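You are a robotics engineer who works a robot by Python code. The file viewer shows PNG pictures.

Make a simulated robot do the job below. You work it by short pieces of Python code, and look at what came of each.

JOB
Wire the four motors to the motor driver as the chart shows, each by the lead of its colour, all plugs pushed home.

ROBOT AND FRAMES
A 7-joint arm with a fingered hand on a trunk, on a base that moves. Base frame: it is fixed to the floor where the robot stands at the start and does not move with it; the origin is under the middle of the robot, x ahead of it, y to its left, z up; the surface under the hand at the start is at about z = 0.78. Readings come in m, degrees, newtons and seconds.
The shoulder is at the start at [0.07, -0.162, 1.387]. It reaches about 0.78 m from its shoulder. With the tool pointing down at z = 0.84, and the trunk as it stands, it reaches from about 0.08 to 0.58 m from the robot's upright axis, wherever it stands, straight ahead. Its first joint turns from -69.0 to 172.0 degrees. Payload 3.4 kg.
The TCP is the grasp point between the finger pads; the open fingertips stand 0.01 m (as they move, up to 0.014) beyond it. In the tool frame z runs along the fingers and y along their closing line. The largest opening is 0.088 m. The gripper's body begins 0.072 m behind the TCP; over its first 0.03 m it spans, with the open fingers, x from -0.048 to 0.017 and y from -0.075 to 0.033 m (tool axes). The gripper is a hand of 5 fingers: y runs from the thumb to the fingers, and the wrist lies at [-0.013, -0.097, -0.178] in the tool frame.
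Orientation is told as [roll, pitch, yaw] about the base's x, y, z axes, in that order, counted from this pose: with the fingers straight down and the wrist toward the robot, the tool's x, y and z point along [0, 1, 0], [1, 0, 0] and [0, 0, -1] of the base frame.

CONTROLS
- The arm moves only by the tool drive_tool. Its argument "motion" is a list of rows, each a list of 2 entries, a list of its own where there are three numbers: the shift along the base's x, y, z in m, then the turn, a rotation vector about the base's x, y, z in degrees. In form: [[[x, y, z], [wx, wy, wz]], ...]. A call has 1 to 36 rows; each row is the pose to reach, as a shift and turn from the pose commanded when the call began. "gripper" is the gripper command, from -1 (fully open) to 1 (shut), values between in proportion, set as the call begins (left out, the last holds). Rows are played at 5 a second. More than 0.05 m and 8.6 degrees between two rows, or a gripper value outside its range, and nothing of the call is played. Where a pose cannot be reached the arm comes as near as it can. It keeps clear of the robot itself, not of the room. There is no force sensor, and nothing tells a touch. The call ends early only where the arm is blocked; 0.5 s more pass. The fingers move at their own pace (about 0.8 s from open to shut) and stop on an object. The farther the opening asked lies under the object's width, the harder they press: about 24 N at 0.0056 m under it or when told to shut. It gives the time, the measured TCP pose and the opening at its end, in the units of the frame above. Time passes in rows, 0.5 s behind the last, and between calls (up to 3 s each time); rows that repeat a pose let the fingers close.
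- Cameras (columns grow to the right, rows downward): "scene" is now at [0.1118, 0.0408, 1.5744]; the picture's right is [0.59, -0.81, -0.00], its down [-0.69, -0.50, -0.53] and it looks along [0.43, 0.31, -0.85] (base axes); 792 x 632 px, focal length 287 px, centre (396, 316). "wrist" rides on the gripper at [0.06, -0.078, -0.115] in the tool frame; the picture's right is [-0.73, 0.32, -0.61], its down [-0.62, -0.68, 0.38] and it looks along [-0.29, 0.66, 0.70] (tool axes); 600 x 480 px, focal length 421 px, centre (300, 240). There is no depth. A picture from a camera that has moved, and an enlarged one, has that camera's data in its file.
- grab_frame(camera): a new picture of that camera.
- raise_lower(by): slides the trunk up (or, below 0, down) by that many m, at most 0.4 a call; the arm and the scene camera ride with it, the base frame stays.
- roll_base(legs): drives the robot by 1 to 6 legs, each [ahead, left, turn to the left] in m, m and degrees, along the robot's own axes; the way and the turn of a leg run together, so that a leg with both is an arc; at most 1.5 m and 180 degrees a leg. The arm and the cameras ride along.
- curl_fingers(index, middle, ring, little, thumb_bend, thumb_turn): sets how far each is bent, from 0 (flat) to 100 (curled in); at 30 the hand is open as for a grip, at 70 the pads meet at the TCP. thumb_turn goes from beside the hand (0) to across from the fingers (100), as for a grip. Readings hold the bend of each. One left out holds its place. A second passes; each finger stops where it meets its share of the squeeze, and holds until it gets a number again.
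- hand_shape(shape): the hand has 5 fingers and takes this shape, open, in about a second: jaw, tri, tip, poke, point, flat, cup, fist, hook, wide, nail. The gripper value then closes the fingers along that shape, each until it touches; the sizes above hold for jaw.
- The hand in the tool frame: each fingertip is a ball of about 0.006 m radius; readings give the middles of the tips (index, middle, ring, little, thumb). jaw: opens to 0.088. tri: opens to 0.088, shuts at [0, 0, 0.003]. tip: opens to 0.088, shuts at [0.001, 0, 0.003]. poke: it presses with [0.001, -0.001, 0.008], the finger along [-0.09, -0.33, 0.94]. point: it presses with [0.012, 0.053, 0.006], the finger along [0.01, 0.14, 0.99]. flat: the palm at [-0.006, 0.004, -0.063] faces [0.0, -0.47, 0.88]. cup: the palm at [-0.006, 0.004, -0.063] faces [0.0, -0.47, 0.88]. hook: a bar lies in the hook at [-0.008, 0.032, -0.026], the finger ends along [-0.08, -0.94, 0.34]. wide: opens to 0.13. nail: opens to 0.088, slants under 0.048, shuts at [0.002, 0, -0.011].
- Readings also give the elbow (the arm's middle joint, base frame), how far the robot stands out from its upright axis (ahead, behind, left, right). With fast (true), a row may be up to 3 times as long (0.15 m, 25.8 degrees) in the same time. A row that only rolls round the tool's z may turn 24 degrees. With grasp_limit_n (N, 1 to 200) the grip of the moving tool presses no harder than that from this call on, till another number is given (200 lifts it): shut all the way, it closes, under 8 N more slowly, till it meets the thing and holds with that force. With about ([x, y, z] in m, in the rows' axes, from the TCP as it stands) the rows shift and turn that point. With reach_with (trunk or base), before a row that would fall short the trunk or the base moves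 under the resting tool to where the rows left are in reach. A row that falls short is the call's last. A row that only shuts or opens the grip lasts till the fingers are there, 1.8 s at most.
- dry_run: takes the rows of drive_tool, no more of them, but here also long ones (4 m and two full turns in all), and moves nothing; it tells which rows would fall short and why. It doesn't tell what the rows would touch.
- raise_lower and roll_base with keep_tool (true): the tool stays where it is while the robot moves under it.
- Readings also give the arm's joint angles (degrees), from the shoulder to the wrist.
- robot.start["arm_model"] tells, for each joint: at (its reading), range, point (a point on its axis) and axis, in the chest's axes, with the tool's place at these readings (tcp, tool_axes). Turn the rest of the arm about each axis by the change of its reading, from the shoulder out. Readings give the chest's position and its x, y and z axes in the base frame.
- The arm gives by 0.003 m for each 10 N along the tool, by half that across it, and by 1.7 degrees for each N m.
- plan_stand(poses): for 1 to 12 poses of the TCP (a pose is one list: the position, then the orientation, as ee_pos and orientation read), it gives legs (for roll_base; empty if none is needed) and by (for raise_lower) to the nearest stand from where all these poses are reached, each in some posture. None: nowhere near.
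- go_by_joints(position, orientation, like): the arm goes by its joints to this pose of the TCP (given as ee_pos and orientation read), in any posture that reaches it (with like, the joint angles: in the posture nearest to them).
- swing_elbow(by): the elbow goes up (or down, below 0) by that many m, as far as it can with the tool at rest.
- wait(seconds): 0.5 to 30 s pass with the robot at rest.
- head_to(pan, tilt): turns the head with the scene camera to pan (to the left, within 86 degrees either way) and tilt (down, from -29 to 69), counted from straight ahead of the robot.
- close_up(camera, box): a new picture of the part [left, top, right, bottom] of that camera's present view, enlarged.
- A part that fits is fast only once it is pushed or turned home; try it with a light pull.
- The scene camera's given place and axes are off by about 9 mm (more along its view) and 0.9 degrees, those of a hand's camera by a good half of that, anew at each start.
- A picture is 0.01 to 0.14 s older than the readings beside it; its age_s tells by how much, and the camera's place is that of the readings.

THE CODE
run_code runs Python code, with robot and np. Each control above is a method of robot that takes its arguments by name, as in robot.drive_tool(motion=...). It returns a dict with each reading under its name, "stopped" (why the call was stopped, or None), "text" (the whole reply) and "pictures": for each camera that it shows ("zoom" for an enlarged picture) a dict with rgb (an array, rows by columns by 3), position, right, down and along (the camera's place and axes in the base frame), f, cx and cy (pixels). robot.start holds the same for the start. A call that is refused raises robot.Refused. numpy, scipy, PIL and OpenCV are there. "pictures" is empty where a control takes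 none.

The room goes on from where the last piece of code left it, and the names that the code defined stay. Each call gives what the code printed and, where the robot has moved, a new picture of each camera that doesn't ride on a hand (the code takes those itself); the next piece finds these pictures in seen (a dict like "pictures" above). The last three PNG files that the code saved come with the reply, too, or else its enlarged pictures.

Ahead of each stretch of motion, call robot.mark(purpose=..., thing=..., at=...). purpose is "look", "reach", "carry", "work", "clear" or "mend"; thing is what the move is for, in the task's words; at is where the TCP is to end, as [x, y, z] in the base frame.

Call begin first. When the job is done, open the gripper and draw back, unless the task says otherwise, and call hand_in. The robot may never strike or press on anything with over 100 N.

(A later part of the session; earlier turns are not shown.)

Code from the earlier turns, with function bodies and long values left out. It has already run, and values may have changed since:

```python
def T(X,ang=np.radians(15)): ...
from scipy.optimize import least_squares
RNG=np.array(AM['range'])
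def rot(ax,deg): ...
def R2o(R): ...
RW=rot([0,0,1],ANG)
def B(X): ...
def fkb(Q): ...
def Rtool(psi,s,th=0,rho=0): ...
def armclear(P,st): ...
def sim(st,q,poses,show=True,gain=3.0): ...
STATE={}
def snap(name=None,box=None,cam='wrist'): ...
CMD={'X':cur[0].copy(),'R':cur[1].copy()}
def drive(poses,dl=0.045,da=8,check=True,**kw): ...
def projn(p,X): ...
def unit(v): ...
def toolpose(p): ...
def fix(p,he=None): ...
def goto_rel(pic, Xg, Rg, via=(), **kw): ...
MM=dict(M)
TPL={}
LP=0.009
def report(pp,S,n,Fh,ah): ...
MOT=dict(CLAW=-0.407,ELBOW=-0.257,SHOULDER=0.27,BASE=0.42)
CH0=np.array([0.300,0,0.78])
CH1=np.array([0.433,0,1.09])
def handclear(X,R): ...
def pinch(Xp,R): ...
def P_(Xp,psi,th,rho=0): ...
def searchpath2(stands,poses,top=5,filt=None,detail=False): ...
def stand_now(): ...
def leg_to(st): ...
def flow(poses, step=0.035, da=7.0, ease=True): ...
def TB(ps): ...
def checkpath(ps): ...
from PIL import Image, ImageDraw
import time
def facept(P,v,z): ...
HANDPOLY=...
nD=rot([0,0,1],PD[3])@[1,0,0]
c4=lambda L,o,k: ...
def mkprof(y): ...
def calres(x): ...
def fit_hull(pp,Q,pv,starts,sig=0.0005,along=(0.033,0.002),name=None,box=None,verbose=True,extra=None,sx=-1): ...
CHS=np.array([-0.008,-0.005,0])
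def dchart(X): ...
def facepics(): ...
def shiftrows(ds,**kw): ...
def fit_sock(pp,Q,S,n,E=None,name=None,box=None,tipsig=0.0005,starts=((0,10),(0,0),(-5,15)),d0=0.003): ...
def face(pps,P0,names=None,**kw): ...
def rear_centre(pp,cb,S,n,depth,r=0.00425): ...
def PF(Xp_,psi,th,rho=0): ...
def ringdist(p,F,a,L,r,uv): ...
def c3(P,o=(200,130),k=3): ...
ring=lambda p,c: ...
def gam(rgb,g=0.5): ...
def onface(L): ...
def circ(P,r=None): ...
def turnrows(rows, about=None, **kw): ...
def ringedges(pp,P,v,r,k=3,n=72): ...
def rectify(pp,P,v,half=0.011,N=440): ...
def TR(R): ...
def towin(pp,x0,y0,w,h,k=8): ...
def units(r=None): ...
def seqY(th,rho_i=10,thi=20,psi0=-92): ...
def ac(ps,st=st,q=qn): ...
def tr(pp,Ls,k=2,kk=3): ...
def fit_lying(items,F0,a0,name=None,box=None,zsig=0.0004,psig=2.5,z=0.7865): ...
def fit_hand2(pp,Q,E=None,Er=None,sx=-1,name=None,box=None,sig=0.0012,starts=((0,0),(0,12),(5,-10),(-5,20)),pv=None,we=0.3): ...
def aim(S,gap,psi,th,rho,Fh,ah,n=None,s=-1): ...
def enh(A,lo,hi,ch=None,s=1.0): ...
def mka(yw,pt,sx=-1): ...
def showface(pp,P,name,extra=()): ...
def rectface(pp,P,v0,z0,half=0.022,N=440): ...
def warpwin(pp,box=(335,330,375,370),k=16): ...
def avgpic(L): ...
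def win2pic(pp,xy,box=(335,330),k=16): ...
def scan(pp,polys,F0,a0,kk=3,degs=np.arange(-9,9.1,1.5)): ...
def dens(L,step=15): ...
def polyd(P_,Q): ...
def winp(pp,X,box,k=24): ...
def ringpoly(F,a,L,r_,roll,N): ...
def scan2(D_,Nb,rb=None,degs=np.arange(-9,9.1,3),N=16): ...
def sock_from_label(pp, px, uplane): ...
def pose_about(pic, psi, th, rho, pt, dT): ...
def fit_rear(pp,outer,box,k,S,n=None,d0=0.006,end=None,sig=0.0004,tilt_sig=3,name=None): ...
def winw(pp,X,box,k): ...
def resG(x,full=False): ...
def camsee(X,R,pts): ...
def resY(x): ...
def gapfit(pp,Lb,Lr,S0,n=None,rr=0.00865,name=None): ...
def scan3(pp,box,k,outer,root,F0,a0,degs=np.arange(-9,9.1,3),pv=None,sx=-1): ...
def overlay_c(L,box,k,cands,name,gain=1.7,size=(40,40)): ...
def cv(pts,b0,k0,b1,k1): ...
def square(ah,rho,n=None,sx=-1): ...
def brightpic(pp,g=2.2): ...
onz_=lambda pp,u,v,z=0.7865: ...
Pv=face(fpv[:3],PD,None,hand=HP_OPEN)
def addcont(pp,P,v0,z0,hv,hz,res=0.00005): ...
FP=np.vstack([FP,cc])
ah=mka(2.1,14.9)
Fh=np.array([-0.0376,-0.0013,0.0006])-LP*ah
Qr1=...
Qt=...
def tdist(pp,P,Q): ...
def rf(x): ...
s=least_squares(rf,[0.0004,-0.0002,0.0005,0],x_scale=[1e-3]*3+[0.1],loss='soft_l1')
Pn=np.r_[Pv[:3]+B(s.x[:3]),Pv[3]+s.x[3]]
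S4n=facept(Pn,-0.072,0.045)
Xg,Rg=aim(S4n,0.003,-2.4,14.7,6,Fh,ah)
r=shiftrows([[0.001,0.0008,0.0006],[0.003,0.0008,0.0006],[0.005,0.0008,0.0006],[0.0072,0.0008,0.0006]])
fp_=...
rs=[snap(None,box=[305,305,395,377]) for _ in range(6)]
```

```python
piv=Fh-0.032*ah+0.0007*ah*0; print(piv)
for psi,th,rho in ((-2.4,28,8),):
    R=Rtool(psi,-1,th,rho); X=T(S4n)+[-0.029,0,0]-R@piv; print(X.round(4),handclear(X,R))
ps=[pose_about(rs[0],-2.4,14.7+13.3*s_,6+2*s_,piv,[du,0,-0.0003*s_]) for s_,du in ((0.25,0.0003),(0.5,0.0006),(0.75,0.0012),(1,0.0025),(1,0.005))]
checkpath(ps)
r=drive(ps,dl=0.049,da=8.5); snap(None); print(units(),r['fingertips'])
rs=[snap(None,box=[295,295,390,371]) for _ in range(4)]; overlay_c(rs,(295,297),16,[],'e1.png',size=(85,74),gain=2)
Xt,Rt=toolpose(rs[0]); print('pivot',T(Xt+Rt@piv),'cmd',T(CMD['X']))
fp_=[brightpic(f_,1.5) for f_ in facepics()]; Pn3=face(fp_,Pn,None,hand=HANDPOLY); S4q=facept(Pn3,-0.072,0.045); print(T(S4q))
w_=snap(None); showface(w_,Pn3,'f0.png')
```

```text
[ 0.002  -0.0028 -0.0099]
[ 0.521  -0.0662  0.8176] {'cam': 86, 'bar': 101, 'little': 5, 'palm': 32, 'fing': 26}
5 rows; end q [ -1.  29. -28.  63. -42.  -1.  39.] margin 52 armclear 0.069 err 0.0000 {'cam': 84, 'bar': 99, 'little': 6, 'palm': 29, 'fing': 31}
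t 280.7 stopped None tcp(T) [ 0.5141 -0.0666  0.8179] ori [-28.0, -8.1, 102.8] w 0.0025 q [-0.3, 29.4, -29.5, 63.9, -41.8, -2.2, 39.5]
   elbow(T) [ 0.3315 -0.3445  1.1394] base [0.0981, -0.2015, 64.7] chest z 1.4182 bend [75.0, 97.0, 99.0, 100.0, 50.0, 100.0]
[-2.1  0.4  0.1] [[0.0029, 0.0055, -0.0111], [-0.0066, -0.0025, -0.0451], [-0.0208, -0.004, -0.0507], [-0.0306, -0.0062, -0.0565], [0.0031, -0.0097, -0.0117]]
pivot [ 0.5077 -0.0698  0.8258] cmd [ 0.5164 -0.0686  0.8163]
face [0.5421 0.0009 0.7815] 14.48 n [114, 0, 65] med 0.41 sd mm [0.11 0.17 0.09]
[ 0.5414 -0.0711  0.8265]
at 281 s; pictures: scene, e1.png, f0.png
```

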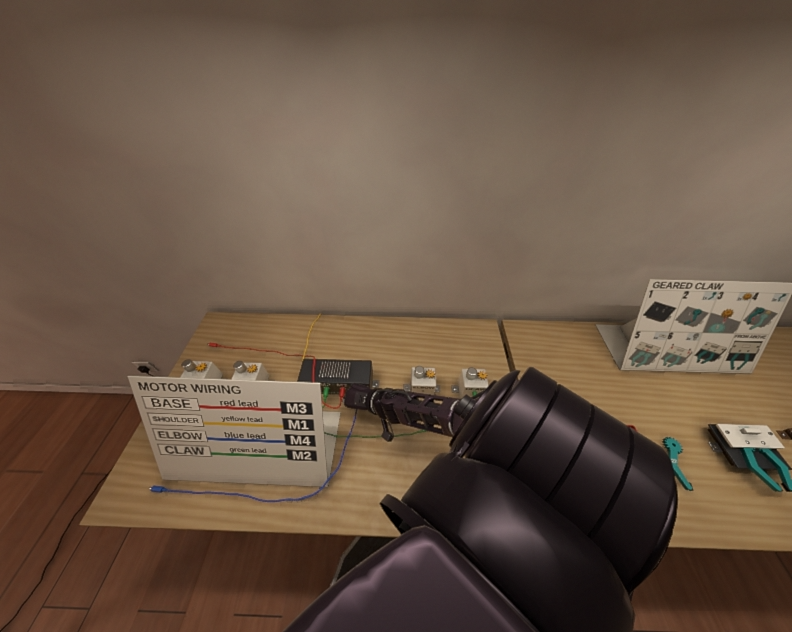

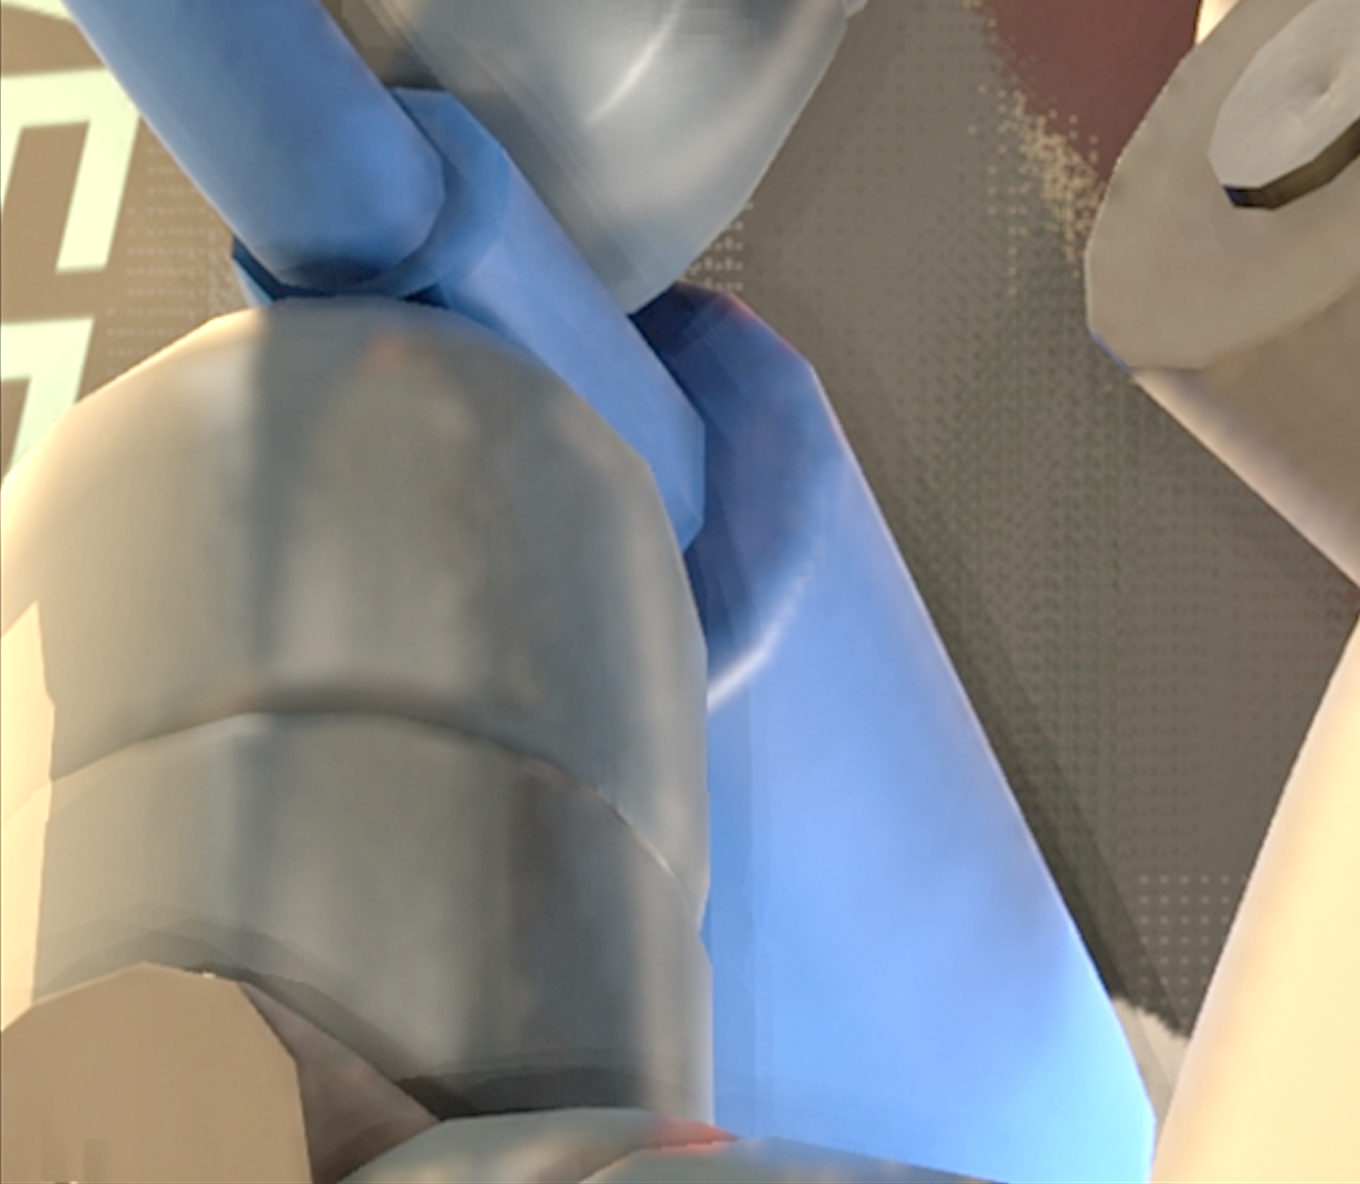

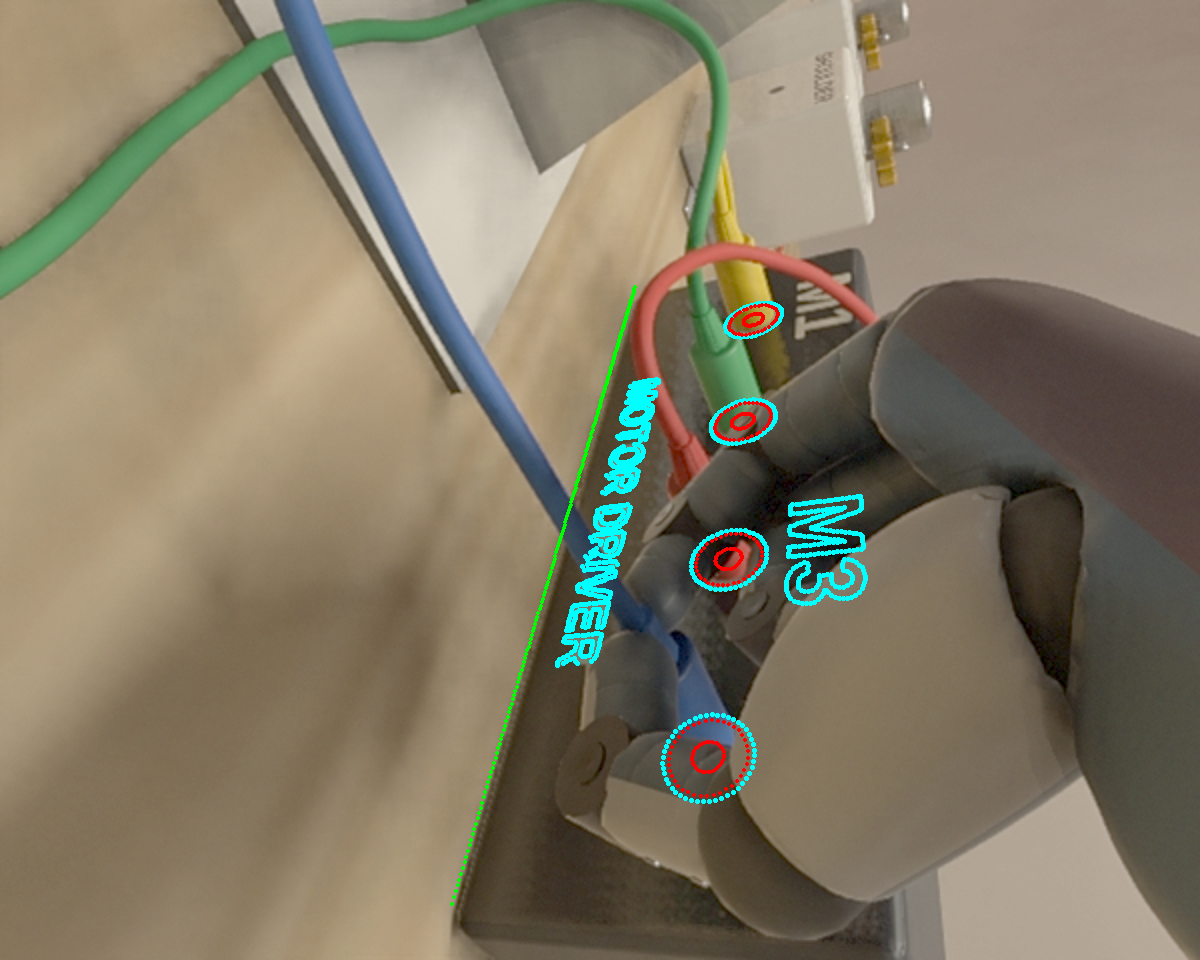

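```python
uv=winw(rs[0],ringpoly(S4q,nD,0,0.00865,0,200),(295,297),16); print('ring check mm',(polyd(uv,np.array([(1115,996),(1150,1012),(1185,1037)],float))/16/2.9).round(2))
F_,a_=fit_rear(rs[0],[(682,281),(733,293),(812,366),(1153,1105),(1156,1150)],(295,297),16,S4q,sig=0.0002)
F_,a_=fit_rear(rs[0],[(682,281),(733,293),(812,366),(1153,1105),(1156,1150)],(295,297),16,S4q,sig=0.001,end=[(390,88),(446,91),(500,148),(510,195),(470,265),(420,292),(232,240),(240,280)])
```

```text
ring check mm [0.14 0.15 0.21]
cost 13.9 depth/left/up [ 3.7 -0.2 -0.2] yaw/pitch [-0.4 -1. ]
in hand [-0.0235 -0.0029  0.0027] [-0.872  0.026  0.489] tips rel. rear (along,left,up) [array([-3.4,  9.3,  0.5]), array([-4.4, -5.8, -1.2])]
cost 18.4 depth/left/up [ 2.6 -0.7  0.1] yaw/pitch [ 0.3 -1.4]
in hand [-0.0227 -0.0035  0.0018] [-0.868  0.037  0.496] tips rel. rear (along,left,up) [array([-2.4, 10.2,  0. ]), array([-3.3, -4.9, -1.7])]
at 281 s; pictures: none, as the robot has not moved
```

```python
r=shiftrows([[0.002,-0.0003,-0.0003],[0.004,-0.0004,-0.0005],[0.006,-0.0004,-0.0005],[0.008,-0.0004,-0.0005]]); snap(None); print(units(),r['fingertips'])
rs=[snap(None,box=[290,290,390,370]) for _ in range(4)]; overlay_c(rs,(295,292),16,[],'e1.png',size=(85,78),gain=2)
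fp_=[brightpic(f_,1.5) for f_ in facepics()]; Pn3=face(fp_,Pn3,None,hand=HANDPOLY); S4q=facept(Pn3,-0.072,0.045); Xt,Rt=toolpose(rs[0]); print(T(S4q),'pivot',T(Xt+Rt@piv),handclear(T(Xt),RW.T@Rt),T(CMD['X']))
```

```text
t 281.8 stopped None tcp(T) [ 0.52   -0.0672  0.816 ] ori [-28.1, -8.1, 102.8] w 0.0023 q [0.5, 29.4, -29.2, 62.4, -41.8, -0.9, 39.4]
   elbow(T) [ 0.3366 -0.3418  1.1455] base [0.0981, -0.2015, 64.7] chest z 1.4178 bend [75.0, 100.0, 100.0, 100.0, 50.0, 100.0]
[-2.9  0.5  0.2] [[0.0034, 0.0045, -0.0099], [-0.0066, -0.0017, -0.047], [-0.0211, -0.0034, -0.0527], [-0.0322, -0.0039, -0.0579], [0.0031, -0.0097, -0.0117]]
face [0.5429 0.001  0.7801] 14.57 n [114, 0, 25] med 0.38 sd mm [0.14 0.22 0.13]
[ 0.5423 -0.071   0.8251] pivot [ 0.5138 -0.0704  0.8244] {'cam': 85, 'bar': 100, 'little': 6, 'palm': 32, 'fing': 27} [ 0.5244 -0.069   0.8158]
at 282 s; pictures: scene, e1.png
```

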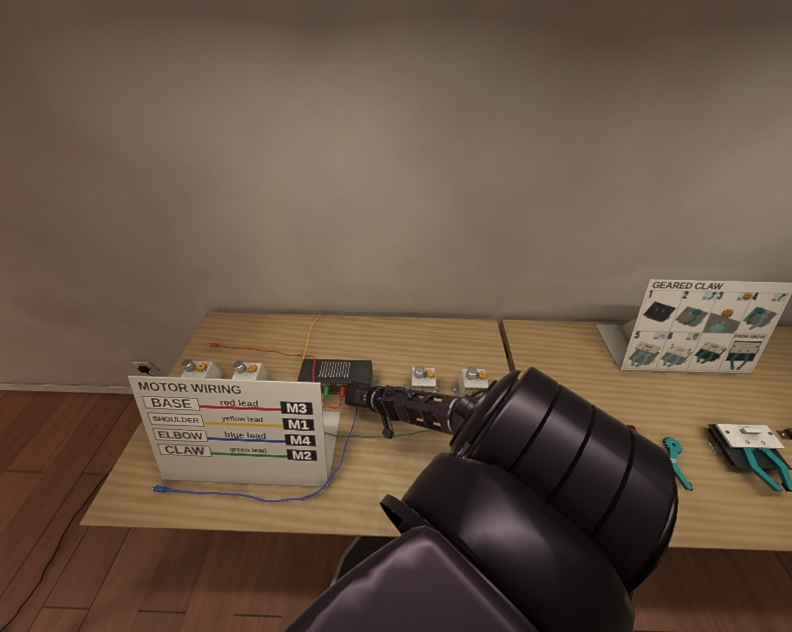

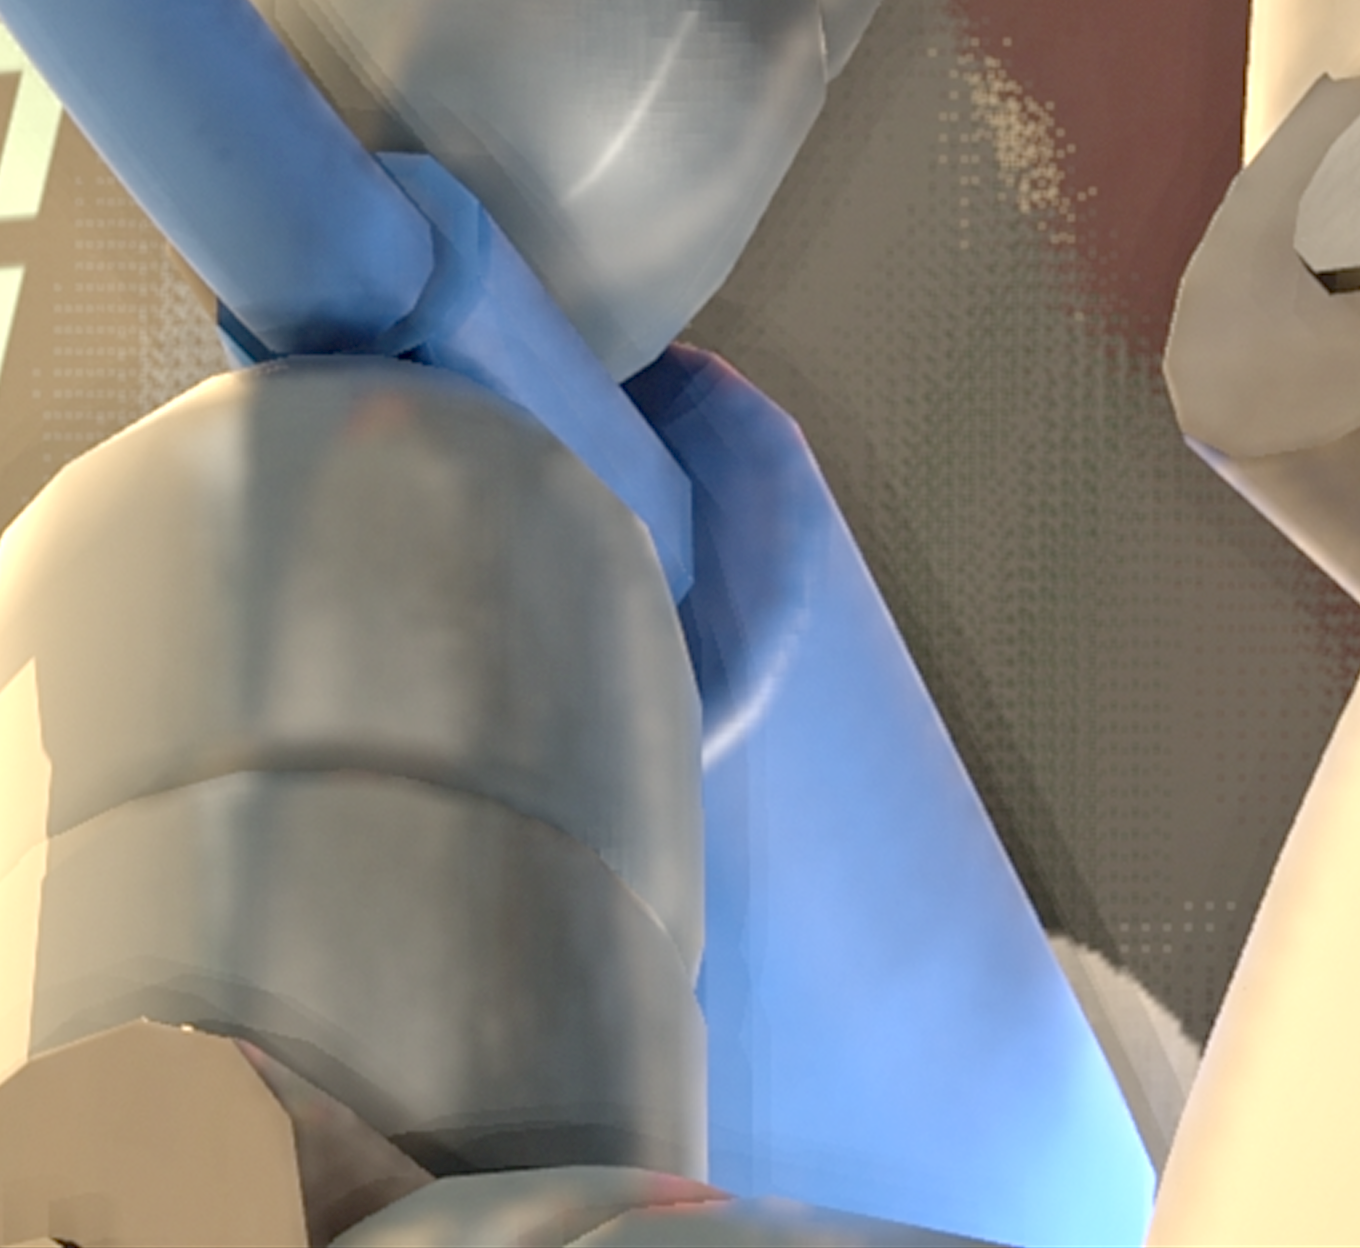

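```python
F_,a_=fit_rear(rs[0],[(672,342),(717,353),(797,422),(1156,1170),(1158,1190)],(295,292),16,S4q,sig=0.0002,d0=0.008)
r=shiftrows([[0.002,0,0],[0.0042,0,0]]); snap(None); print(units(),r['fingertips'])
rs=[snap(None,box=[290,290,390,370]) for _ in range(4)]; overlay_c(rs,(295,292),16,[],'e1.png',size=(85,78),gain=2)
fp_=[brightpic(f_,1.5) for f_ in facepics()]; Pn3=face(fp_,Pn3,None,hand=HANDPOLY); S4q=facept(Pn3,-0.072,0.045); print(T(CMD['X']))
```

```text
cost 12.1 depth/left/up [ 9.4 -0.2 -0.1] yaw/pitch [-0.9 -0. ]
in hand [-0.0238 -0.0023  0.0031] [-0.881  0.018  0.473] tips rel. rear (along,left,up) [array([-3.9,  7.5, -0.4]), array([-4.9, -6.7, -0.7])]
t 282.3 stopped None tcp(T) [ 0.5203 -0.0669  0.8158] ori [-28.0, -8.2, 103.0] w 0.0027 q [0.8, 29.4, -29.2, 61.8, -41.7, -0.5, 39.4]
   elbow(T) [ 0.3379 -0.3402  1.1425] base [0.0981, -0.2015, 64.7] chest z 1.4178 bend [76.0, 100.0, 100.0, 100.0, 50.0, 100.0]
[-4.9  0.6  0.3] [[0.0037, 0.0052, -0.0108], [-0.0066, -0.0017, -0.047], [-0.0211, -0.0034, -0.0527], [-0.0322, -0.0039, -0.0579], [0.0031, -0.0097, -0.0117]]
face [0.5519 0.0122 0.7737] 20.98 n [106, 0, 45] med 0.97 sd mm [0.19 0.34 0.2 ]
[ 0.5286 -0.069   0.8158]
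at 282 s; pictures: scene, e1.png
```

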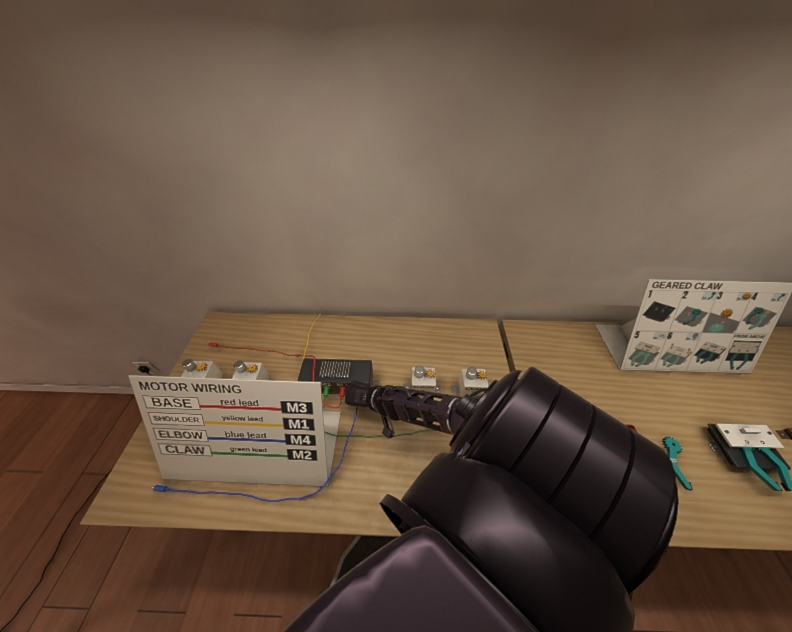

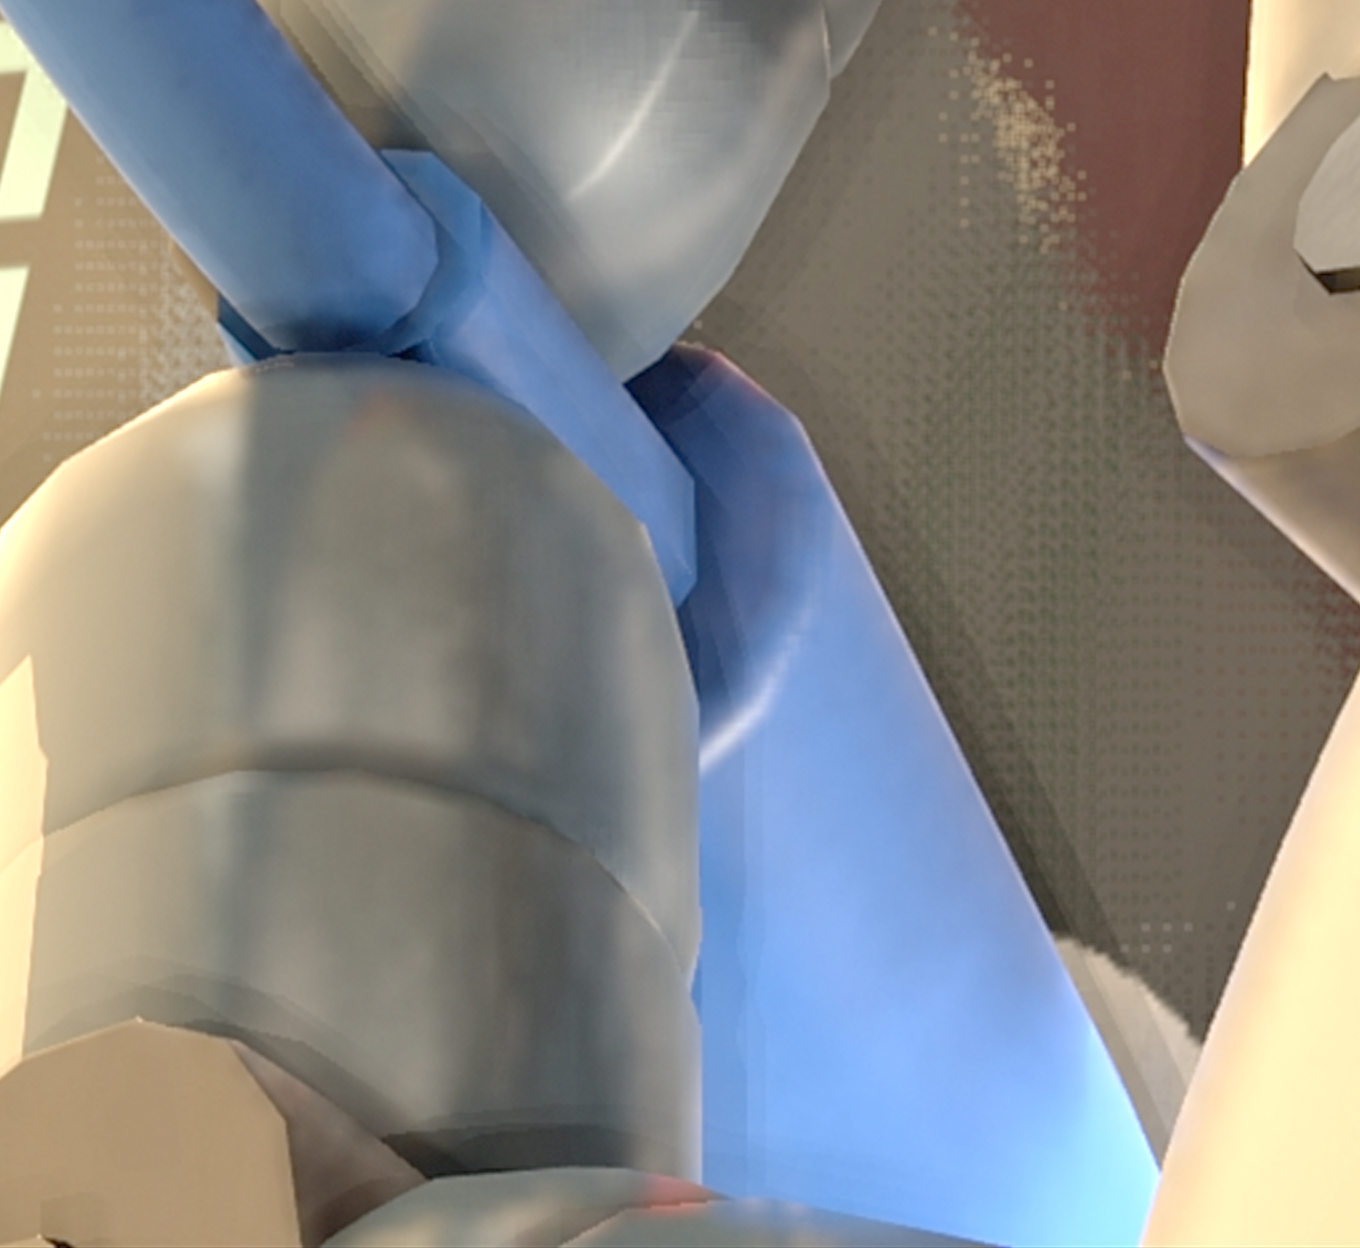

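```python
print(MM, MOT); print([ (k,np.shape(v)) for k,v in TPL.items()] if isinstance(TPL,dict) else type(TPL))
for nm in ('S19','S22','S23','S26','S32','S35','S37'): print(nm,T(globals()[nm]))
sB=snap('sB.png',cam='scene',box=[135,465,195,513])
```

```text
{'W': 0.07, 'Dp': 0.06, 'H': 0.078, 'r': np.float64(0.003786907542533961), 'hs': 0.045, 'rs': np.float64(0.0031800781912161903), 'cu': np.float64(0.034343852584138204), 'cv': np.float64(0.013938469453952402), 'rc': np.float64(0.013904519872005739), 'hc': 0.108, 'rt': np.float64(0.012507539746360694), 'gu': np.float64(0.03440728107777253), 'gv': np.float64(-0.01916288853477174), 'gz': np.float64(0.09451716715683069), 'sv': np.float64(0.047487479278891485), 'sz': np.float64(0.0046697105423914), 'tw': np.float64(0.011570975230466468), 'tv': np.float64(0.05677704780193405)} {'CLAW': -0.407, 'ELBOW': -0.257, 'SHOULDER': 0.27, 'BASE': 0.42}
[('claw', ())]
S19 [ 0.5449 -0.4073  0.8254]
S22 [ 0.5449 -0.4068  0.8256]
S23 [ 0.5456 -0.4073  0.8256]
S26 [ 0.5454 -0.4067  0.8256]
S32 [ 0.5458 -0.409   0.8245]
S35 [ 0.5456 -0.4063  0.8257]
S37 [ 0.5457 -0.4068  0.8256]
at 282 s; pictures: sB.png
```

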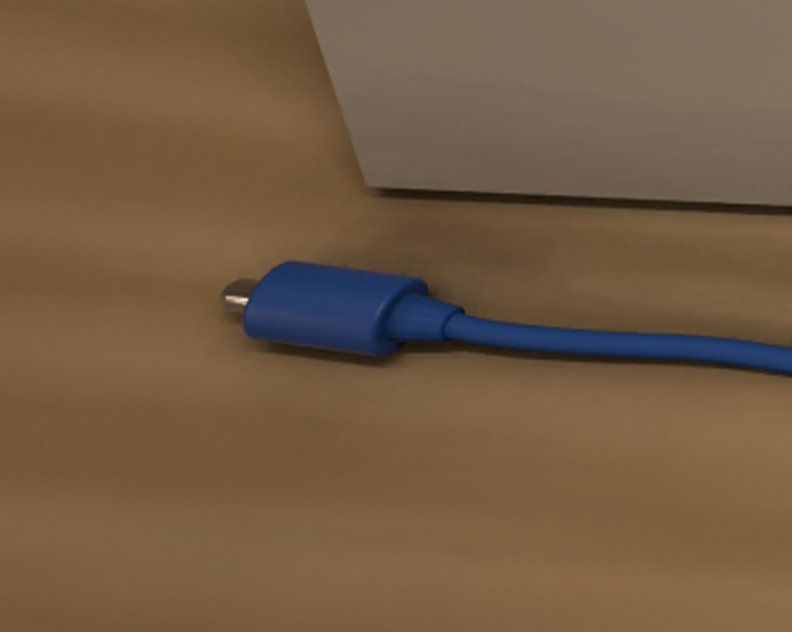

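```python
lR=onz_(sB,404,318); lF=onz_(sB,270,301); corner=onz_(sB,367,186,0.783); c2_=onz_(sB,790,206,0.783)
print('rear',lR,'front',lF,np.linalg.norm(lF-lR),np.degrees(np.arctan2(*(lF-lR)[1::-1])),'chart corner',corner,c2_,'model',CH0,CH1,CHS)
def PX(Xp,psi,th,rho=0): R=Rtool(psi,1,th,rho); return (pinch(Xp,R),R)
print(Rtool(0,1,12,0).round(2),Rtool(0,1,0,10).round(2))
aL=unit(lF-lR); XpL=lR-0.005*aL+[0.005,-0.003,0]; psiL=np.degrees(np.arctan2(aL[1],aL[0]))
for th in (0,6,12):
    for z_ in (0.7865,0.83): print(th,z_,handclear(*PX([XpL[0],XpL[1],z_],psiL,th,0)))
SE=B([0.5455,-0.257,0.8255])
for th in (0,10,20):
    for rho in (0,-10): print('ELBOW',th,rho,handclear(*PX(T(SE)+[-0.029,0,0],0,th,rho)))
```

```text
rear [0.2688 0.3995 0.7865] front [0.2708 0.4266 0.7865] 0.027197007127182763 85.88957802556348 chart corner [0.291  0.4214 0.783 ] [0.2903 0.3372 0.783 ] model [0.3  0.   0.78] [0.433 0.    1.09 ] [-0.008 -0.005  0.   ]
[[ 0.98  0.    0.21]
 [ 0.   -1.    0.  ]
 [ 0.21  0.   -0.98]] [[ 1.    0.    0.  ]
 [ 0.   -0.98 -0.17]
 [ 0.    0.17 -0.98]]
0 0.7865 {'cam': 101, 'bar': 106, 'little': 16, 'palm': 9, 'fing': -7}
0 0.83 {'cam': 140, 'bar': 149, 'little': 34, 'palm': 26, 'fing': 10}
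6 0.7865 {'cam': 106, 'bar': 110, 'little': 15, 'palm': 8, 'fing': -7}
6 0.83 {'cam': 141, 'bar': 150, 'little': 32, 'palm': 25, 'fing': 10}
12 0.7865 {'cam': 109, 'bar': 113, 'little': 12, 'palm': 7, 'fing': -7}
12 0.83 {'cam': 142, 'bar': 151, 'little': 30, 'palm': 24, 'fing': 10}
ELBOW 0 0 {'cam': 55, 'bar': 61, 'little': 47, 'palm': 15, 'fing': 18}
ELBOW 0 -10 {'cam': 52, 'bar': 58, 'little': 47, 'palm': 15, 'fing': 18}
ELBOW 10 0 {'cam': 63, 'bar': 71, 'little': 50, 'palm': 22, 'fing': 20}
ELBOW 10 -10 {'cam': 60, 'bar': 68, 'little': 50, 'palm': 23, 'fing': 20}
ELBOW 20 0 {'cam': 73, 'bar': 82, 'little': 47, 'palm': 29, 'fing': 22}
ELBOW 20 -10 {'cam': 71, 'bar': 79, 'little': 46, 'palm': 31, 'fing': 22}
at 282 s; pictures: none, as the robot has not moved
```

```python
pl=[PX([0.245,0.393,0.83],86,5,0),PX([0.235,0.393,0.7865],86,5,0),PX([0.245,0.393,0.7865],70,5,0),PX([0.245,0.36,0.85],65,5,0),PX([0.25,0.15,0.86],45,5,0),PX([0.27,-0.08,0.86],25,5,0),PX([0.38,-0.23,0.845],8,8,0),PX([0.48,-0.257,0.8255],0,10,0),PX([0.52,-0.257,0.8255],0,10,0)]
for X,R in pl: print(X.round(3),handclear(X,R))
t0=time.time()
stands=[(u_,v_,h_,c_) for u_ in (-0.08,-0.02,0.04) for v_ in (0.0,0.08,0.16,0.24) for h_ in (0,20,40) for c_ in (1.25,1.33,1.417)]
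resL=searchpath2(stands,pl,top=14); print(time.time()-t0)
```

```text
[0.246 0.392 0.819] {'cam': 167, 'bar': 176, 'little': 59, 'palm': 52, 'fing': 36}
[0.236 0.392 0.776] {'cam': 159, 'bar': 168, 'little': 15, 'palm': 38, 'fing': 6}
[0.246 0.392 0.776] {'cam': 106, 'bar': 149, 'little': 15, 'palm': 38, 'fing': 6}
[0.246 0.359 0.839] {'cam': 151, 'bar': 165, 'little': 79, 'palm': 63, 'fing': 46}
[0.25  0.149 0.849] {'cam': 118, 'bar': 137, 'little': 85, 'palm': 64, 'fing': 48}
[ 0.27  -0.081  0.849] {'cam': 68, 'bar': 88, 'little': 89, 'palm': 76, 'fing': 68}
[ 0.38  -0.231  0.834] {'cam': 115, 'bar': 124, 'little': 72, 'palm': 96, 'fing': 64}
[ 0.48  -0.258  0.815] {'cam': 75, 'bar': 90, 'little': 52, 'palm': 57, 'fing': 45}
[ 0.52  -0.258  0.815] {'cam': 62, 'bar': 70, 'little': 46, 'palm': 19, 'fing': 17}
[ 0.04  0.24 20.    1.33] mar 4 at [2, 1] clear 0.058 err 0.0 [[-28, -12, -39, 97, -60, -62, 73], [1, 41, 14, 49, 2, -54, 96]]
[0.04 0.24 0.   1.33] mar 3 at [2, 1] clear 0.047 err 0.0 [[-29, -14, -48, 90, -61, -56, 65], [28, 25, 7, 38, -19, -52, 87]]
[-0.02  0.24 20.    1.25] mar 0 at [3, 5] clear 0.045 err 0.0063 [[-21, -12, -40, 113, -50, -78, 57], [13, 39, 28, 53, -8, -66, 80]]
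[-0.02  0.16 40.    1.33] mar 0 at [3, 5] clear 0.068 err 0.0109 [[-10, -12, -30, 91, -51, -75, 81], [-12, 39, 33, 49, 2, -58, 100]]
[ 0.04  0.16 40.    1.33] mar 0 at [3, 5] clear 0.077 err 0.0136 [[-14, -13, -39, 90, -56, -78, 88], [-31, 38, 29, 67, 9, -62, 112]]
[-0.02  0.16 20.    1.33] mar 0 at [3, 5] clear 0.068 err 0.0138 [[-5, -15, -48, 79, -49, -74, 81], [15, 31, 17, 47, -14, -61, 95]]
[0.04 0.24 0.   1.25] mar 0 at [5, 5] clear 0.047 err 0.0149 [[-32, -14, -54, 107, -59, -68, 53], [21, 26, 13, 65, -14, -72, 77]]
[-0.02  0.24 40.    1.25] mar 0 at [3, 5] clear 0.053 err 0.016 [[-25, -10, -27, 122, -50, -80, 62], [-24, 49, 43, 51, 16, -60, 90]]
[ 0.04  0.16 20.    1.33] mar 0 at [2, 1] clear 0.077 err 0.0165 [[-11, -16, -54, 80, -55, -76, 86], [-3, 34, 14, 67, -5, -68, 102]]
[ 0.04  0.24 20.    1.25] mar 0 at [0, 5] clear 0.076 err 0.0188 [[-25, -8, -50, 114, -56, -81, 66], [-11, 47, 20, 72, 11, -71, 96]]
[-0.02  0.24  0.    1.25] mar 0 at [3, 5] clear 0.035 err 0.0194 [[-19, -14, -53, 104, -49, -74, 52], [40, 20, 23, 38, -33, -59, 74]]
[ 0.04  0.24 40.    1.33] mar 0 at [0, 1] clear 0.049 err 0.0279 [[-36, -23, -18, 104, -64, -54, 72], [-27, 44, 30, 44, 18, -45, 101]]
[-0.08  0.08 40.    1.33] mar 0 at [0, 1] clear 0.071 err 0.0295 [[7, -23, -16, 69, -55, -67, 78], [10, 33, 39, 42, -21, -61, 97]]
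[0.04 0.16 0.   1.25] mar 0 at [0, 5] clear 0.037 err 0.0306 [[-16, -20, -68, 88, -55, -81, 69], [21, 6, 25, 78, -33, -75, 68]]
4.474944591522217
at 282 s; pictures: none, as the robot has not moved
```

```python
print(RNG.T)
pl1=pl[:4]
stands=[(u_,v_,h_,c_) for u_ in (-0.2,-0.14,-0.08) for v_ in (0.3,0.4,0.5) for h_ in (-10,10,30) for c_ in (1.33,1.417)]
res1=searchpath2(stands,pl1,top=12)
print()
pl2=[PX([0.27,-0.12,0.86],25,5,0)]+pl[6:]
stands=[(u_,v_,h_,c_) for u_ in (-0.14,-0.08,-0.02,0.04) for v_ in (-0.15,-0.05,0.05,0.15) for h_ in (-30,-10,10) for c_ in (1.33,1.417)]
res2=searchpath2(stands,pl2,top=12)
```

```text
[[ -66.  -23. -147.    2. -164.  -81. -172.]
 [ 170.  147.  147.  144.  164.   81.  172.]]
[-0.14   0.5   30.     1.417] mar 34 at [3, 5] clear 0.162 err 0.0 [[-25, 25, -11, 89, -20, -36, 75], [-28, 17, 1, 95, -22, -47, 79]]
[-0.2    0.5   30.     1.417] mar 33 at [3, 5] clear 0.162 err 0.0 [[-16, 28, -12, 81, -11, -34, 70], [-19, 20, 1, 87, -16, -48, 75]]
[-0.14   0.5   10.     1.417] mar 31 at [2, 1] clear 0.162 err 0.0 [[-9, 23, -28, 84, -15, -38, 62], [-14, 14, -14, 90, -23, -49, 68]]
[-0.2    0.5   10.     1.417] mar 31 at [3, 5] clear 0.162 err 0.0 [[5, 25, -37, 74, -9, -37, 65], [-1, 19, -23, 80, -17, -50, 73]]
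[-0.08   0.5   10.     1.417] mar 30 at [3, 5] clear 0.162 err 0.0 [[-16, 26, -32, 91, -25, -40, 74], [-22, 19, -20, 97, -28, -51, 79]]
[-0.08   0.5   30.     1.417] mar 30 at [3, 0] clear 0.162 err 0.0 [[-32, 26, -17, 94, -32, -38, 89], [-36, 19, -6, 100, -31, -49, 93]]
[ -0.08    0.5   -10.      1.417] mar 30 at [2, 1] clear 0.162 err 0.0 [[-2, 20, -47, 84, -18, -39, 59], [-10, 14, -33, 90, -26, -49, 66]]
[ -0.2     0.5   -10.      1.417] mar 27 at [2, 1] clear 0.162 err 0.0 [[39, 17, -98, 60, -2, -35, 97], [35, 20, -87, 67, -2, -53, 104]]
[ -0.14    0.5   -10.      1.417] mar 27 at [3, 5] clear 0.162 err 0.0 [[16, 21, -66, 74, -12, -40, 74], [9, 19, -53, 80, -18, -54, 82]]
[-0.2    0.4   30.     1.417] mar 25 at [3, 5] clear 0.162 err 0.0 [[-7, 18, -17, 79, -19, -44, 70], [-10, 10, -6, 85, -27, -56, 77]]
[-0.08   0.4   30.     1.417] mar 24 at [3, 5] clear 0.162 err 0.0 [[-23, 14, -21, 92, -35, -47, 82], [-27, 6, -11, 98, -39, -57, 88]]
[-0.14   0.4   30.     1.417] mar 24 at [3, 5] clear 0.162 err 0.0 [[-16, 16, -19, 87, -27, -46, 76], [-19, 8, -8, 93, -32, -57, 82]]

[ 0.04   0.05  10.     1.417] mar 17 at [0, 1] clear 0.083 err 0.0 [[-36, -8, 0, 103, -48, -58, 94], [18, 8, 16, 42, -41, -55, 109]]
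[ 0.04  0.15 10.    1.33] mar 13 at [0, 1] clear 0.046 err 0.0 [[-39, -13, 24, 125, -23, -58, 59], [14, 11, 34, 65, -32, -62, 79]]
[-0.02  0.15 10.    1.33] mar 12 at [0, 1] clear 0.054 err 0.0 [[-28, -10, 24, 121, -24, -65, 57], [29, 16, 31, 41, -40, -55, 86]]
[  0.04   0.15 -10.     1.33] mar 12 at [0, 1] clear 0.05 err 0.0 [[-30, -12, 10, 122, -28, -60, 48], [30, -1, 22, 49, -47, -56, 82]]
[ 0.04  -0.05  10.     1.417] mar 10 at [1, 5] clear 0.083 err 0.0 [[-31, -11, -16, 96, -58, -69, 106], [18, 0, 7, 44, -45, -64, 118]]
[  0.04   0.05 -10.     1.33] mar 8 at [1, 5] clear 0.077 err 0.0 [[-34, -9, -14, 120, -47, -68, 71], [23, -7, 7, 58, -46, -67, 92]]
[-0.02  0.05 10.    1.33] mar 7 at [0, 1] clear 0.074 err 0.0 [[-29, -17, 7, 121, 137, 69, -111], [25, 5, 25, 55, 136, 66, -89]]
[ 0.04  0.05 10.    1.33] mar 6 at [1, 5] clear 0.075 err 0.0 [[-42, -14, 1, 125, 136, 66, -102], [11, 3, 22, 75, 143, 72, -92]]
[ 0.04 -0.05 10.    1.33] mar 3 at [0, 1] clear 0.083 err 0.0 [[-39, -20, -14, 118, 118, 72, -92], [12, -7, 16, 76, 133, 76, -84]]
[-0.02 -0.05 10.    1.33] mar 2 at [0, 1] clear 0.083 err 0.0 [[-28, -22, -8, 113, 121, 73, -99], [25, -5, 19, 57, 130, 72, -80]]
[  0.04  -0.05 -10.     1.33] mar 2 at [1, 1] clear 0.083 err 0.0 [[-37, -20, -25, 111, -66, -67, 81], [21, -18, 5, 58, -58, -70, 99]]
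[  0.04  -0.15 -10.     1.33] mar 0 at [0, 5] clear 0.083 err 0.0044 [[-31, -21, -41, 95, -73, -81, 97], [24, -23, -7, 46, -58, -77, 115]]
at 282 s; pictures: none, as the robot has not moved
```

```python
for th,rho in ((10,0),(10,10),(0,10)):
    pl2=[PX([0.36,-0.21,0.85],12,th,rho),PX([0.48,-0.257,0.8255],0,th,rho),PX([0.52,-0.257,0.8255],0,th,rho)]
    stands=[(u_,v_,h_,c_) for u_ in (-0.01,0.04) for v_ in (0.02,0.10,0.18) for h_ in (10,25,40) for c_ in (1.27,1.34,1.41)]
    print(th,rho); res2=searchpath2(stands,pl2,top=6,filt=lambda q:np.abs(q[:,4])<90)
```

```text
10 0
[ 0.04  0.1  40.    1.41] mar 26 at [0, 1] clear 0.069 err 0.0 [[-37, 0, 39, 92, -19, -52, 101], [-9, 23, 41, 50, -18, -52, 105]]
[ 0.04  0.18 40.    1.34] mar 22 at [1, 5] clear 0.05 err 0.0 [[-42, 1, 55, 100, -1, -54, 81], [-16, 27, 54, 60, -8, -57, 87]]
[ 0.04  0.1  10.    1.41] mar 22 at [0, 5] clear 0.073 err 0.0 [[-21, 5, 16, 92, -28, -58, 92], [18, 14, 16, 40, -36, -52, 105]]
[ 0.04  0.1  25.    1.41] mar 22 at [0, 5] clear 0.074 err 0.0 [[-31, 6, 25, 94, -23, -57, 100], [4, 21, 26, 49, -25, -54, 105]]
[-0.01  0.18 40.    1.34] mar 22 at [0, 5] clear 0.044 err 0.0 [[-35, 6, 56, 95, -2, -58, 78], [-5, 35, 52, 43, -12, -51, 87]]
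[-0.01  0.18 25.    1.34] mar 20 at [0, 6] clear 0.079 err 0.0 [[-43, 66, -14, 98, 9, -62, 154], [9, 51, -24, 43, 21, -54, 118]]
10 10
[ 0.04  0.1  25.    1.41] mar 21 at [0, 1] clear 0.043 err 0.0 [[-25, -5, 33, 90, -43, -50, 99], [9, 15, 35, 43, -50, -51, 112]]
[ 0.04  0.1  40.    1.41] mar 22 at [0, 1] clear 0.042 err 0.0 [[-32, -5, 41, 90, -38, -50, 107], [-4, 20, 44, 46, -39, -51, 113]]
[-0.01  0.02 40.    1.41] mar 19 at [0, 1] clear 0.052 err 0.0 [[-22, -7, 36, 90, -45, -60, 106], [10, 19, 39, 38, -48, -56, 119]]
[ 0.04  0.18 40.    1.34] mar 19 at [0, 0] clear 0.047 err 0.0 [[-51, 10, 35, 99, -18, -58, 113], [-22, 32, 34, 59, -11, -59, 110]]
[-0.01  0.1  10.    1.34] mar 19 at [0, 1] clear 0.043 err 0.0 [[-12, -6, 25, 101, -42, -60, 77], [25, 8, 27, 46, -56, -58, 100]]
[-0.01  0.18 40.    1.34] mar 18 at [0, 0] clear 0.039 err 0.0 [[-47, 18, 34, 95, -14, -61, 113], [-10, 39, 28, 42, -11, -54, 111]]
0 10
[ 0.04  0.1  40.    1.41] mar 18 at [0, 1] clear 0.032 err 0.0 [[-28, -4, 42, 89, -35, -61, 96], [2, 24, 43, 37, -38, -57, 106]]
[ 0.04  0.02 25.    1.41] mar 12 at [0, 1] clear 0.04 err 0.0 [[-19, -11, 26, 92, -52, -66, 95], [16, 9, 31, 42, -54, -66, 108]]
[-0.01  0.1  25.    1.34] mar 16 at [0, 1] clear 0.023 err 0.0 [[-8, -12, 48, 102, -43, -63, 65], [23, 14, 48, 47, -58, -63, 88]]
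[ 0.04  0.02 40.    1.41] mar 11 at [1, 5] clear 0.04 err 0.0 [[-24, -11, 36, 94, -45, -67, 99], [4, 14, 41, 50, -43, -67, 107]]
[ 0.04  0.18 40.    1.34] mar 11 at [1, 5] clear 0.032 err 0.0 [[-46, 9, 39, 99, -15, -68, 99], [-14, 33, 38, 53, -13, -65, 99]]
[ 0.04  0.1  10.    1.34] mar 10 at [1, 5] clear 0.034 err 0.0 [[-17, -8, 24, 106, -44, -69, 73], [19, 6, 27, 57, -52, -69, 89]]
at 282 s; pictures: none, as the robot has not moved
```

```python
s0=stand_now(); B1=(-0.01,0.50,25,s0[3]); B2=(0.04,0.10,25,s0[3])
def carry(stA,stB,X,R):
    Rz=rot([0,0,1],stB[2]-stA[2]); return np.array([stB[0],stB[1],stB[3]-stA[3]])+Rz@(np.array(X)-[stA[0],stA[1],0]),Rz@R
def arcstands(stA,stB,n=20):
    th=np.radians(stB[2]-stA[2]); d=np.array(stB[:2])-stA[:2]; out=[]
    for s_ in np.linspace(0,1,n+1):
        if abs(th)<1e-6: p_=np.array(stA[:2])+s_*d
        else: p_=np.array(stA[:2])+np.sin(s_*th/2)/np.sin(th/2)*(rot([0,0,1],np.degrees((s_-1)*th/2))[:2,:2]@d)
        out.append((p_[0],p_[1],stA[2]+s_*(stB[2]-stA[2]),stA[3]))
    return out
def rollcheck(stA,stB,q,X,R):
    P=fkb(np.array(q,float)[None])[2]; mn={}; ac=9; um=-9
    for st in arcstands(stA,stB):
        h=handclear(*carry(stA,st,X,R)); mn={k:min(mn.get(k,999),v) for k,v in h.items()}; ac=min(ac,armclear(P,st)[0][0]); um=max(um,st[0])
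    print('roll: hand',mn,'arm %.3f'%ac,'max axis u %.3f'%um)
preR=PX([0.225,0.392,0.885],86,5,0)
trav=carry(B1,s0,*preR); print(trav[0],R2o(RW@trav[1]))
wayO=[P_([0.507,-0.071,0.85],-3,25,8),P_([0.506,-0.085,0.88],-10,18,12),P_([0.495,-0.11,0.895],-22,13,12)]
q,w=sim(s0,STATE['joint angles'],wayO+[P_([0.40,-0.17,0.895],-48,5,4),trav],gain=3); print(w)
rollcheck(s0,B1,q,*trav); print(leg_to(B1))
q,w=sim(B1,q,pl1,gain=3); print(w)
for X,R in wayO: print(camsee(X,R,[S4n,S4n-0.026*nD]))
```

```text
[ 0.3024 -0.2201  0.8741] [ 5.   0.  35.7]
   [ 0.513  -0.069   0.8411] [  2.  39. -41.  73. -34.  -9.  47.] mar 62 clear 0.092 err 0.0 elbow [ 0.37 -0.36  1.17]
   [ 0.5112 -0.0829  0.8706] [ -3.  45. -39.  82. -28. -11.  52.] mar 62 clear 0.105 err 0.0 elbow [ 0.37 -0.39  1.19]
   [ 0.4998 -0.1086  0.8852] [-10.  47. -33.  91. -25. -20.  57.] mar 53 clear 0.119 err 0.0 elbow [ 0.36 -0.42  1.19]
   [ 0.4029 -0.1706  0.8845] [-29.  39. -25. 109. -26. -44.  67.] mar 35 clear 0.132 err 0.0 elbow [ 0.29 -0.46  1.19]
   [ 0.3024 -0.2201  0.8741] [-47.  24. -18. 112. -40. -44.  86.] mar 19 clear 0.178 err 0.0 elbow [ 0.18 -0.49  1.2 ]
(np.float64(19.382183439715178), np.float64(0.09177703653714774), np.float64(3.0011859201890386e-09))
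roll: hand {'cam': 181, 'bar': 190, 'little': 70, 'palm': 62, 'fing': 49} arm 0.142 max axis u 0.043
[0.39808310499656724, 0.6089987122000139, -24.700000000000003]
   [0.246  0.3924 0.8191] [-38.  21. -18.  96. -43. -36.  90.] mar 24 clear 0.131 err 0.0 elbow [0.02 0.23 1.17]
   [0.236  0.3924 0.7756] [-35.  15. -16.  83. -55. -28.  99.] mar 30 clear 0.123 err 0.0 elbow [0.02 0.26 1.16]
   [0.2458 0.3921 0.7756] [-33.   9. -12.  82. -53. -37. 102.] mar 32 clear 0.117 err 0.0 elbow [0.01 0.29 1.15]
   [0.2457 0.3591 0.8391] [-42.  14. -10. 102. -41. -46.  95.] mar 24 clear 0.126 err 0.0 elbow [-0.01  0.24  1.18]
(np.float64(23.55467576782744), np.float64(0.11747153873176026), np.float64(8.127680206674554e-10))
([[303.0, 374.0], [274.0, 338.0]], 'angle off axis 39')
([[260.0, 356.0], [225.0, 329.0]], 'angle off axis 46')
([[258.0, 310.0], [223.0, 294.0]], 'angle off axis 46')
at 282 s; pictures: none, as the robot has not moved
```

```python
robot.mark(purpose='clear',thing='blue lead plug in M4',at=[float(v) for v in B(wayO[-1][0])])
r=shiftrows([[-0.005,0,0],[-0.0095,0,0]]); print(units(r))
ps=[(CMD['X']+B([-0.001,0,0]),CMD['R'])]+flow(TB(wayO),step=0.024); checkpath(ps)
r=drive(ps,dl=0.049,da=8.5,gripper=0.4545)
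w_=snap(None); gam(w_['rgb']).resize((1200,960),Image.LANCZOS).save('wY.png')
uv=projn(fix(w_),np.array([S4n-0.012*nD]))[0]; zR4=snap(None,box=[uv[0]-55,uv[1]-44,uv[0]+55,uv[1]+44]); gam(zR4['rgb']).resize((1200,960),Image.LANCZOS).save('zZ.png')
```

```text
t 283.0 stopped None tcp(T) [ 0.5191 -0.0687  0.8197] ori [-28.2, -8.1, 102.7] w 0.0018 q [0.0, 29.5, -29.3, 63.3, -41.7, -1.8, 39.3]
   elbow(T) [ 0.334  -0.3433  1.1431] base [0.0983, -0.2014, 64.7] chest z 1.4183 bend [75.0, 100.0, 100.0, 100.0, 50.0, 100.0]
[-0.7  0.5  0.1]
8 rows; end q [-11.  46. -32.  91. -24. -19.  56.] margin 52 armclear 0.074 err 0.0000 {'cam': 84, 'bar': 98, 'little': 7, 'palm': 33, 'fing': 29}
t 285.1 stopped None tcp(T) [ 0.5001 -0.1066  0.8866] ori [-13.0, -12.0, 83.3] w 0.0239 q [-9.0, 47.0, -34.9, 91.9, -24.5, -21.2, 57.9]
   elbow(T) [ 0.3707 -0.4223  1.1958] base [0.0981, -0.2015, 64.7] chest z 1.4191 bend [70.0, 93.0, 95.0, 96.0, 50.0, 100.0]
at 285 s; pictures: scene, wY.png, zZ.png
```

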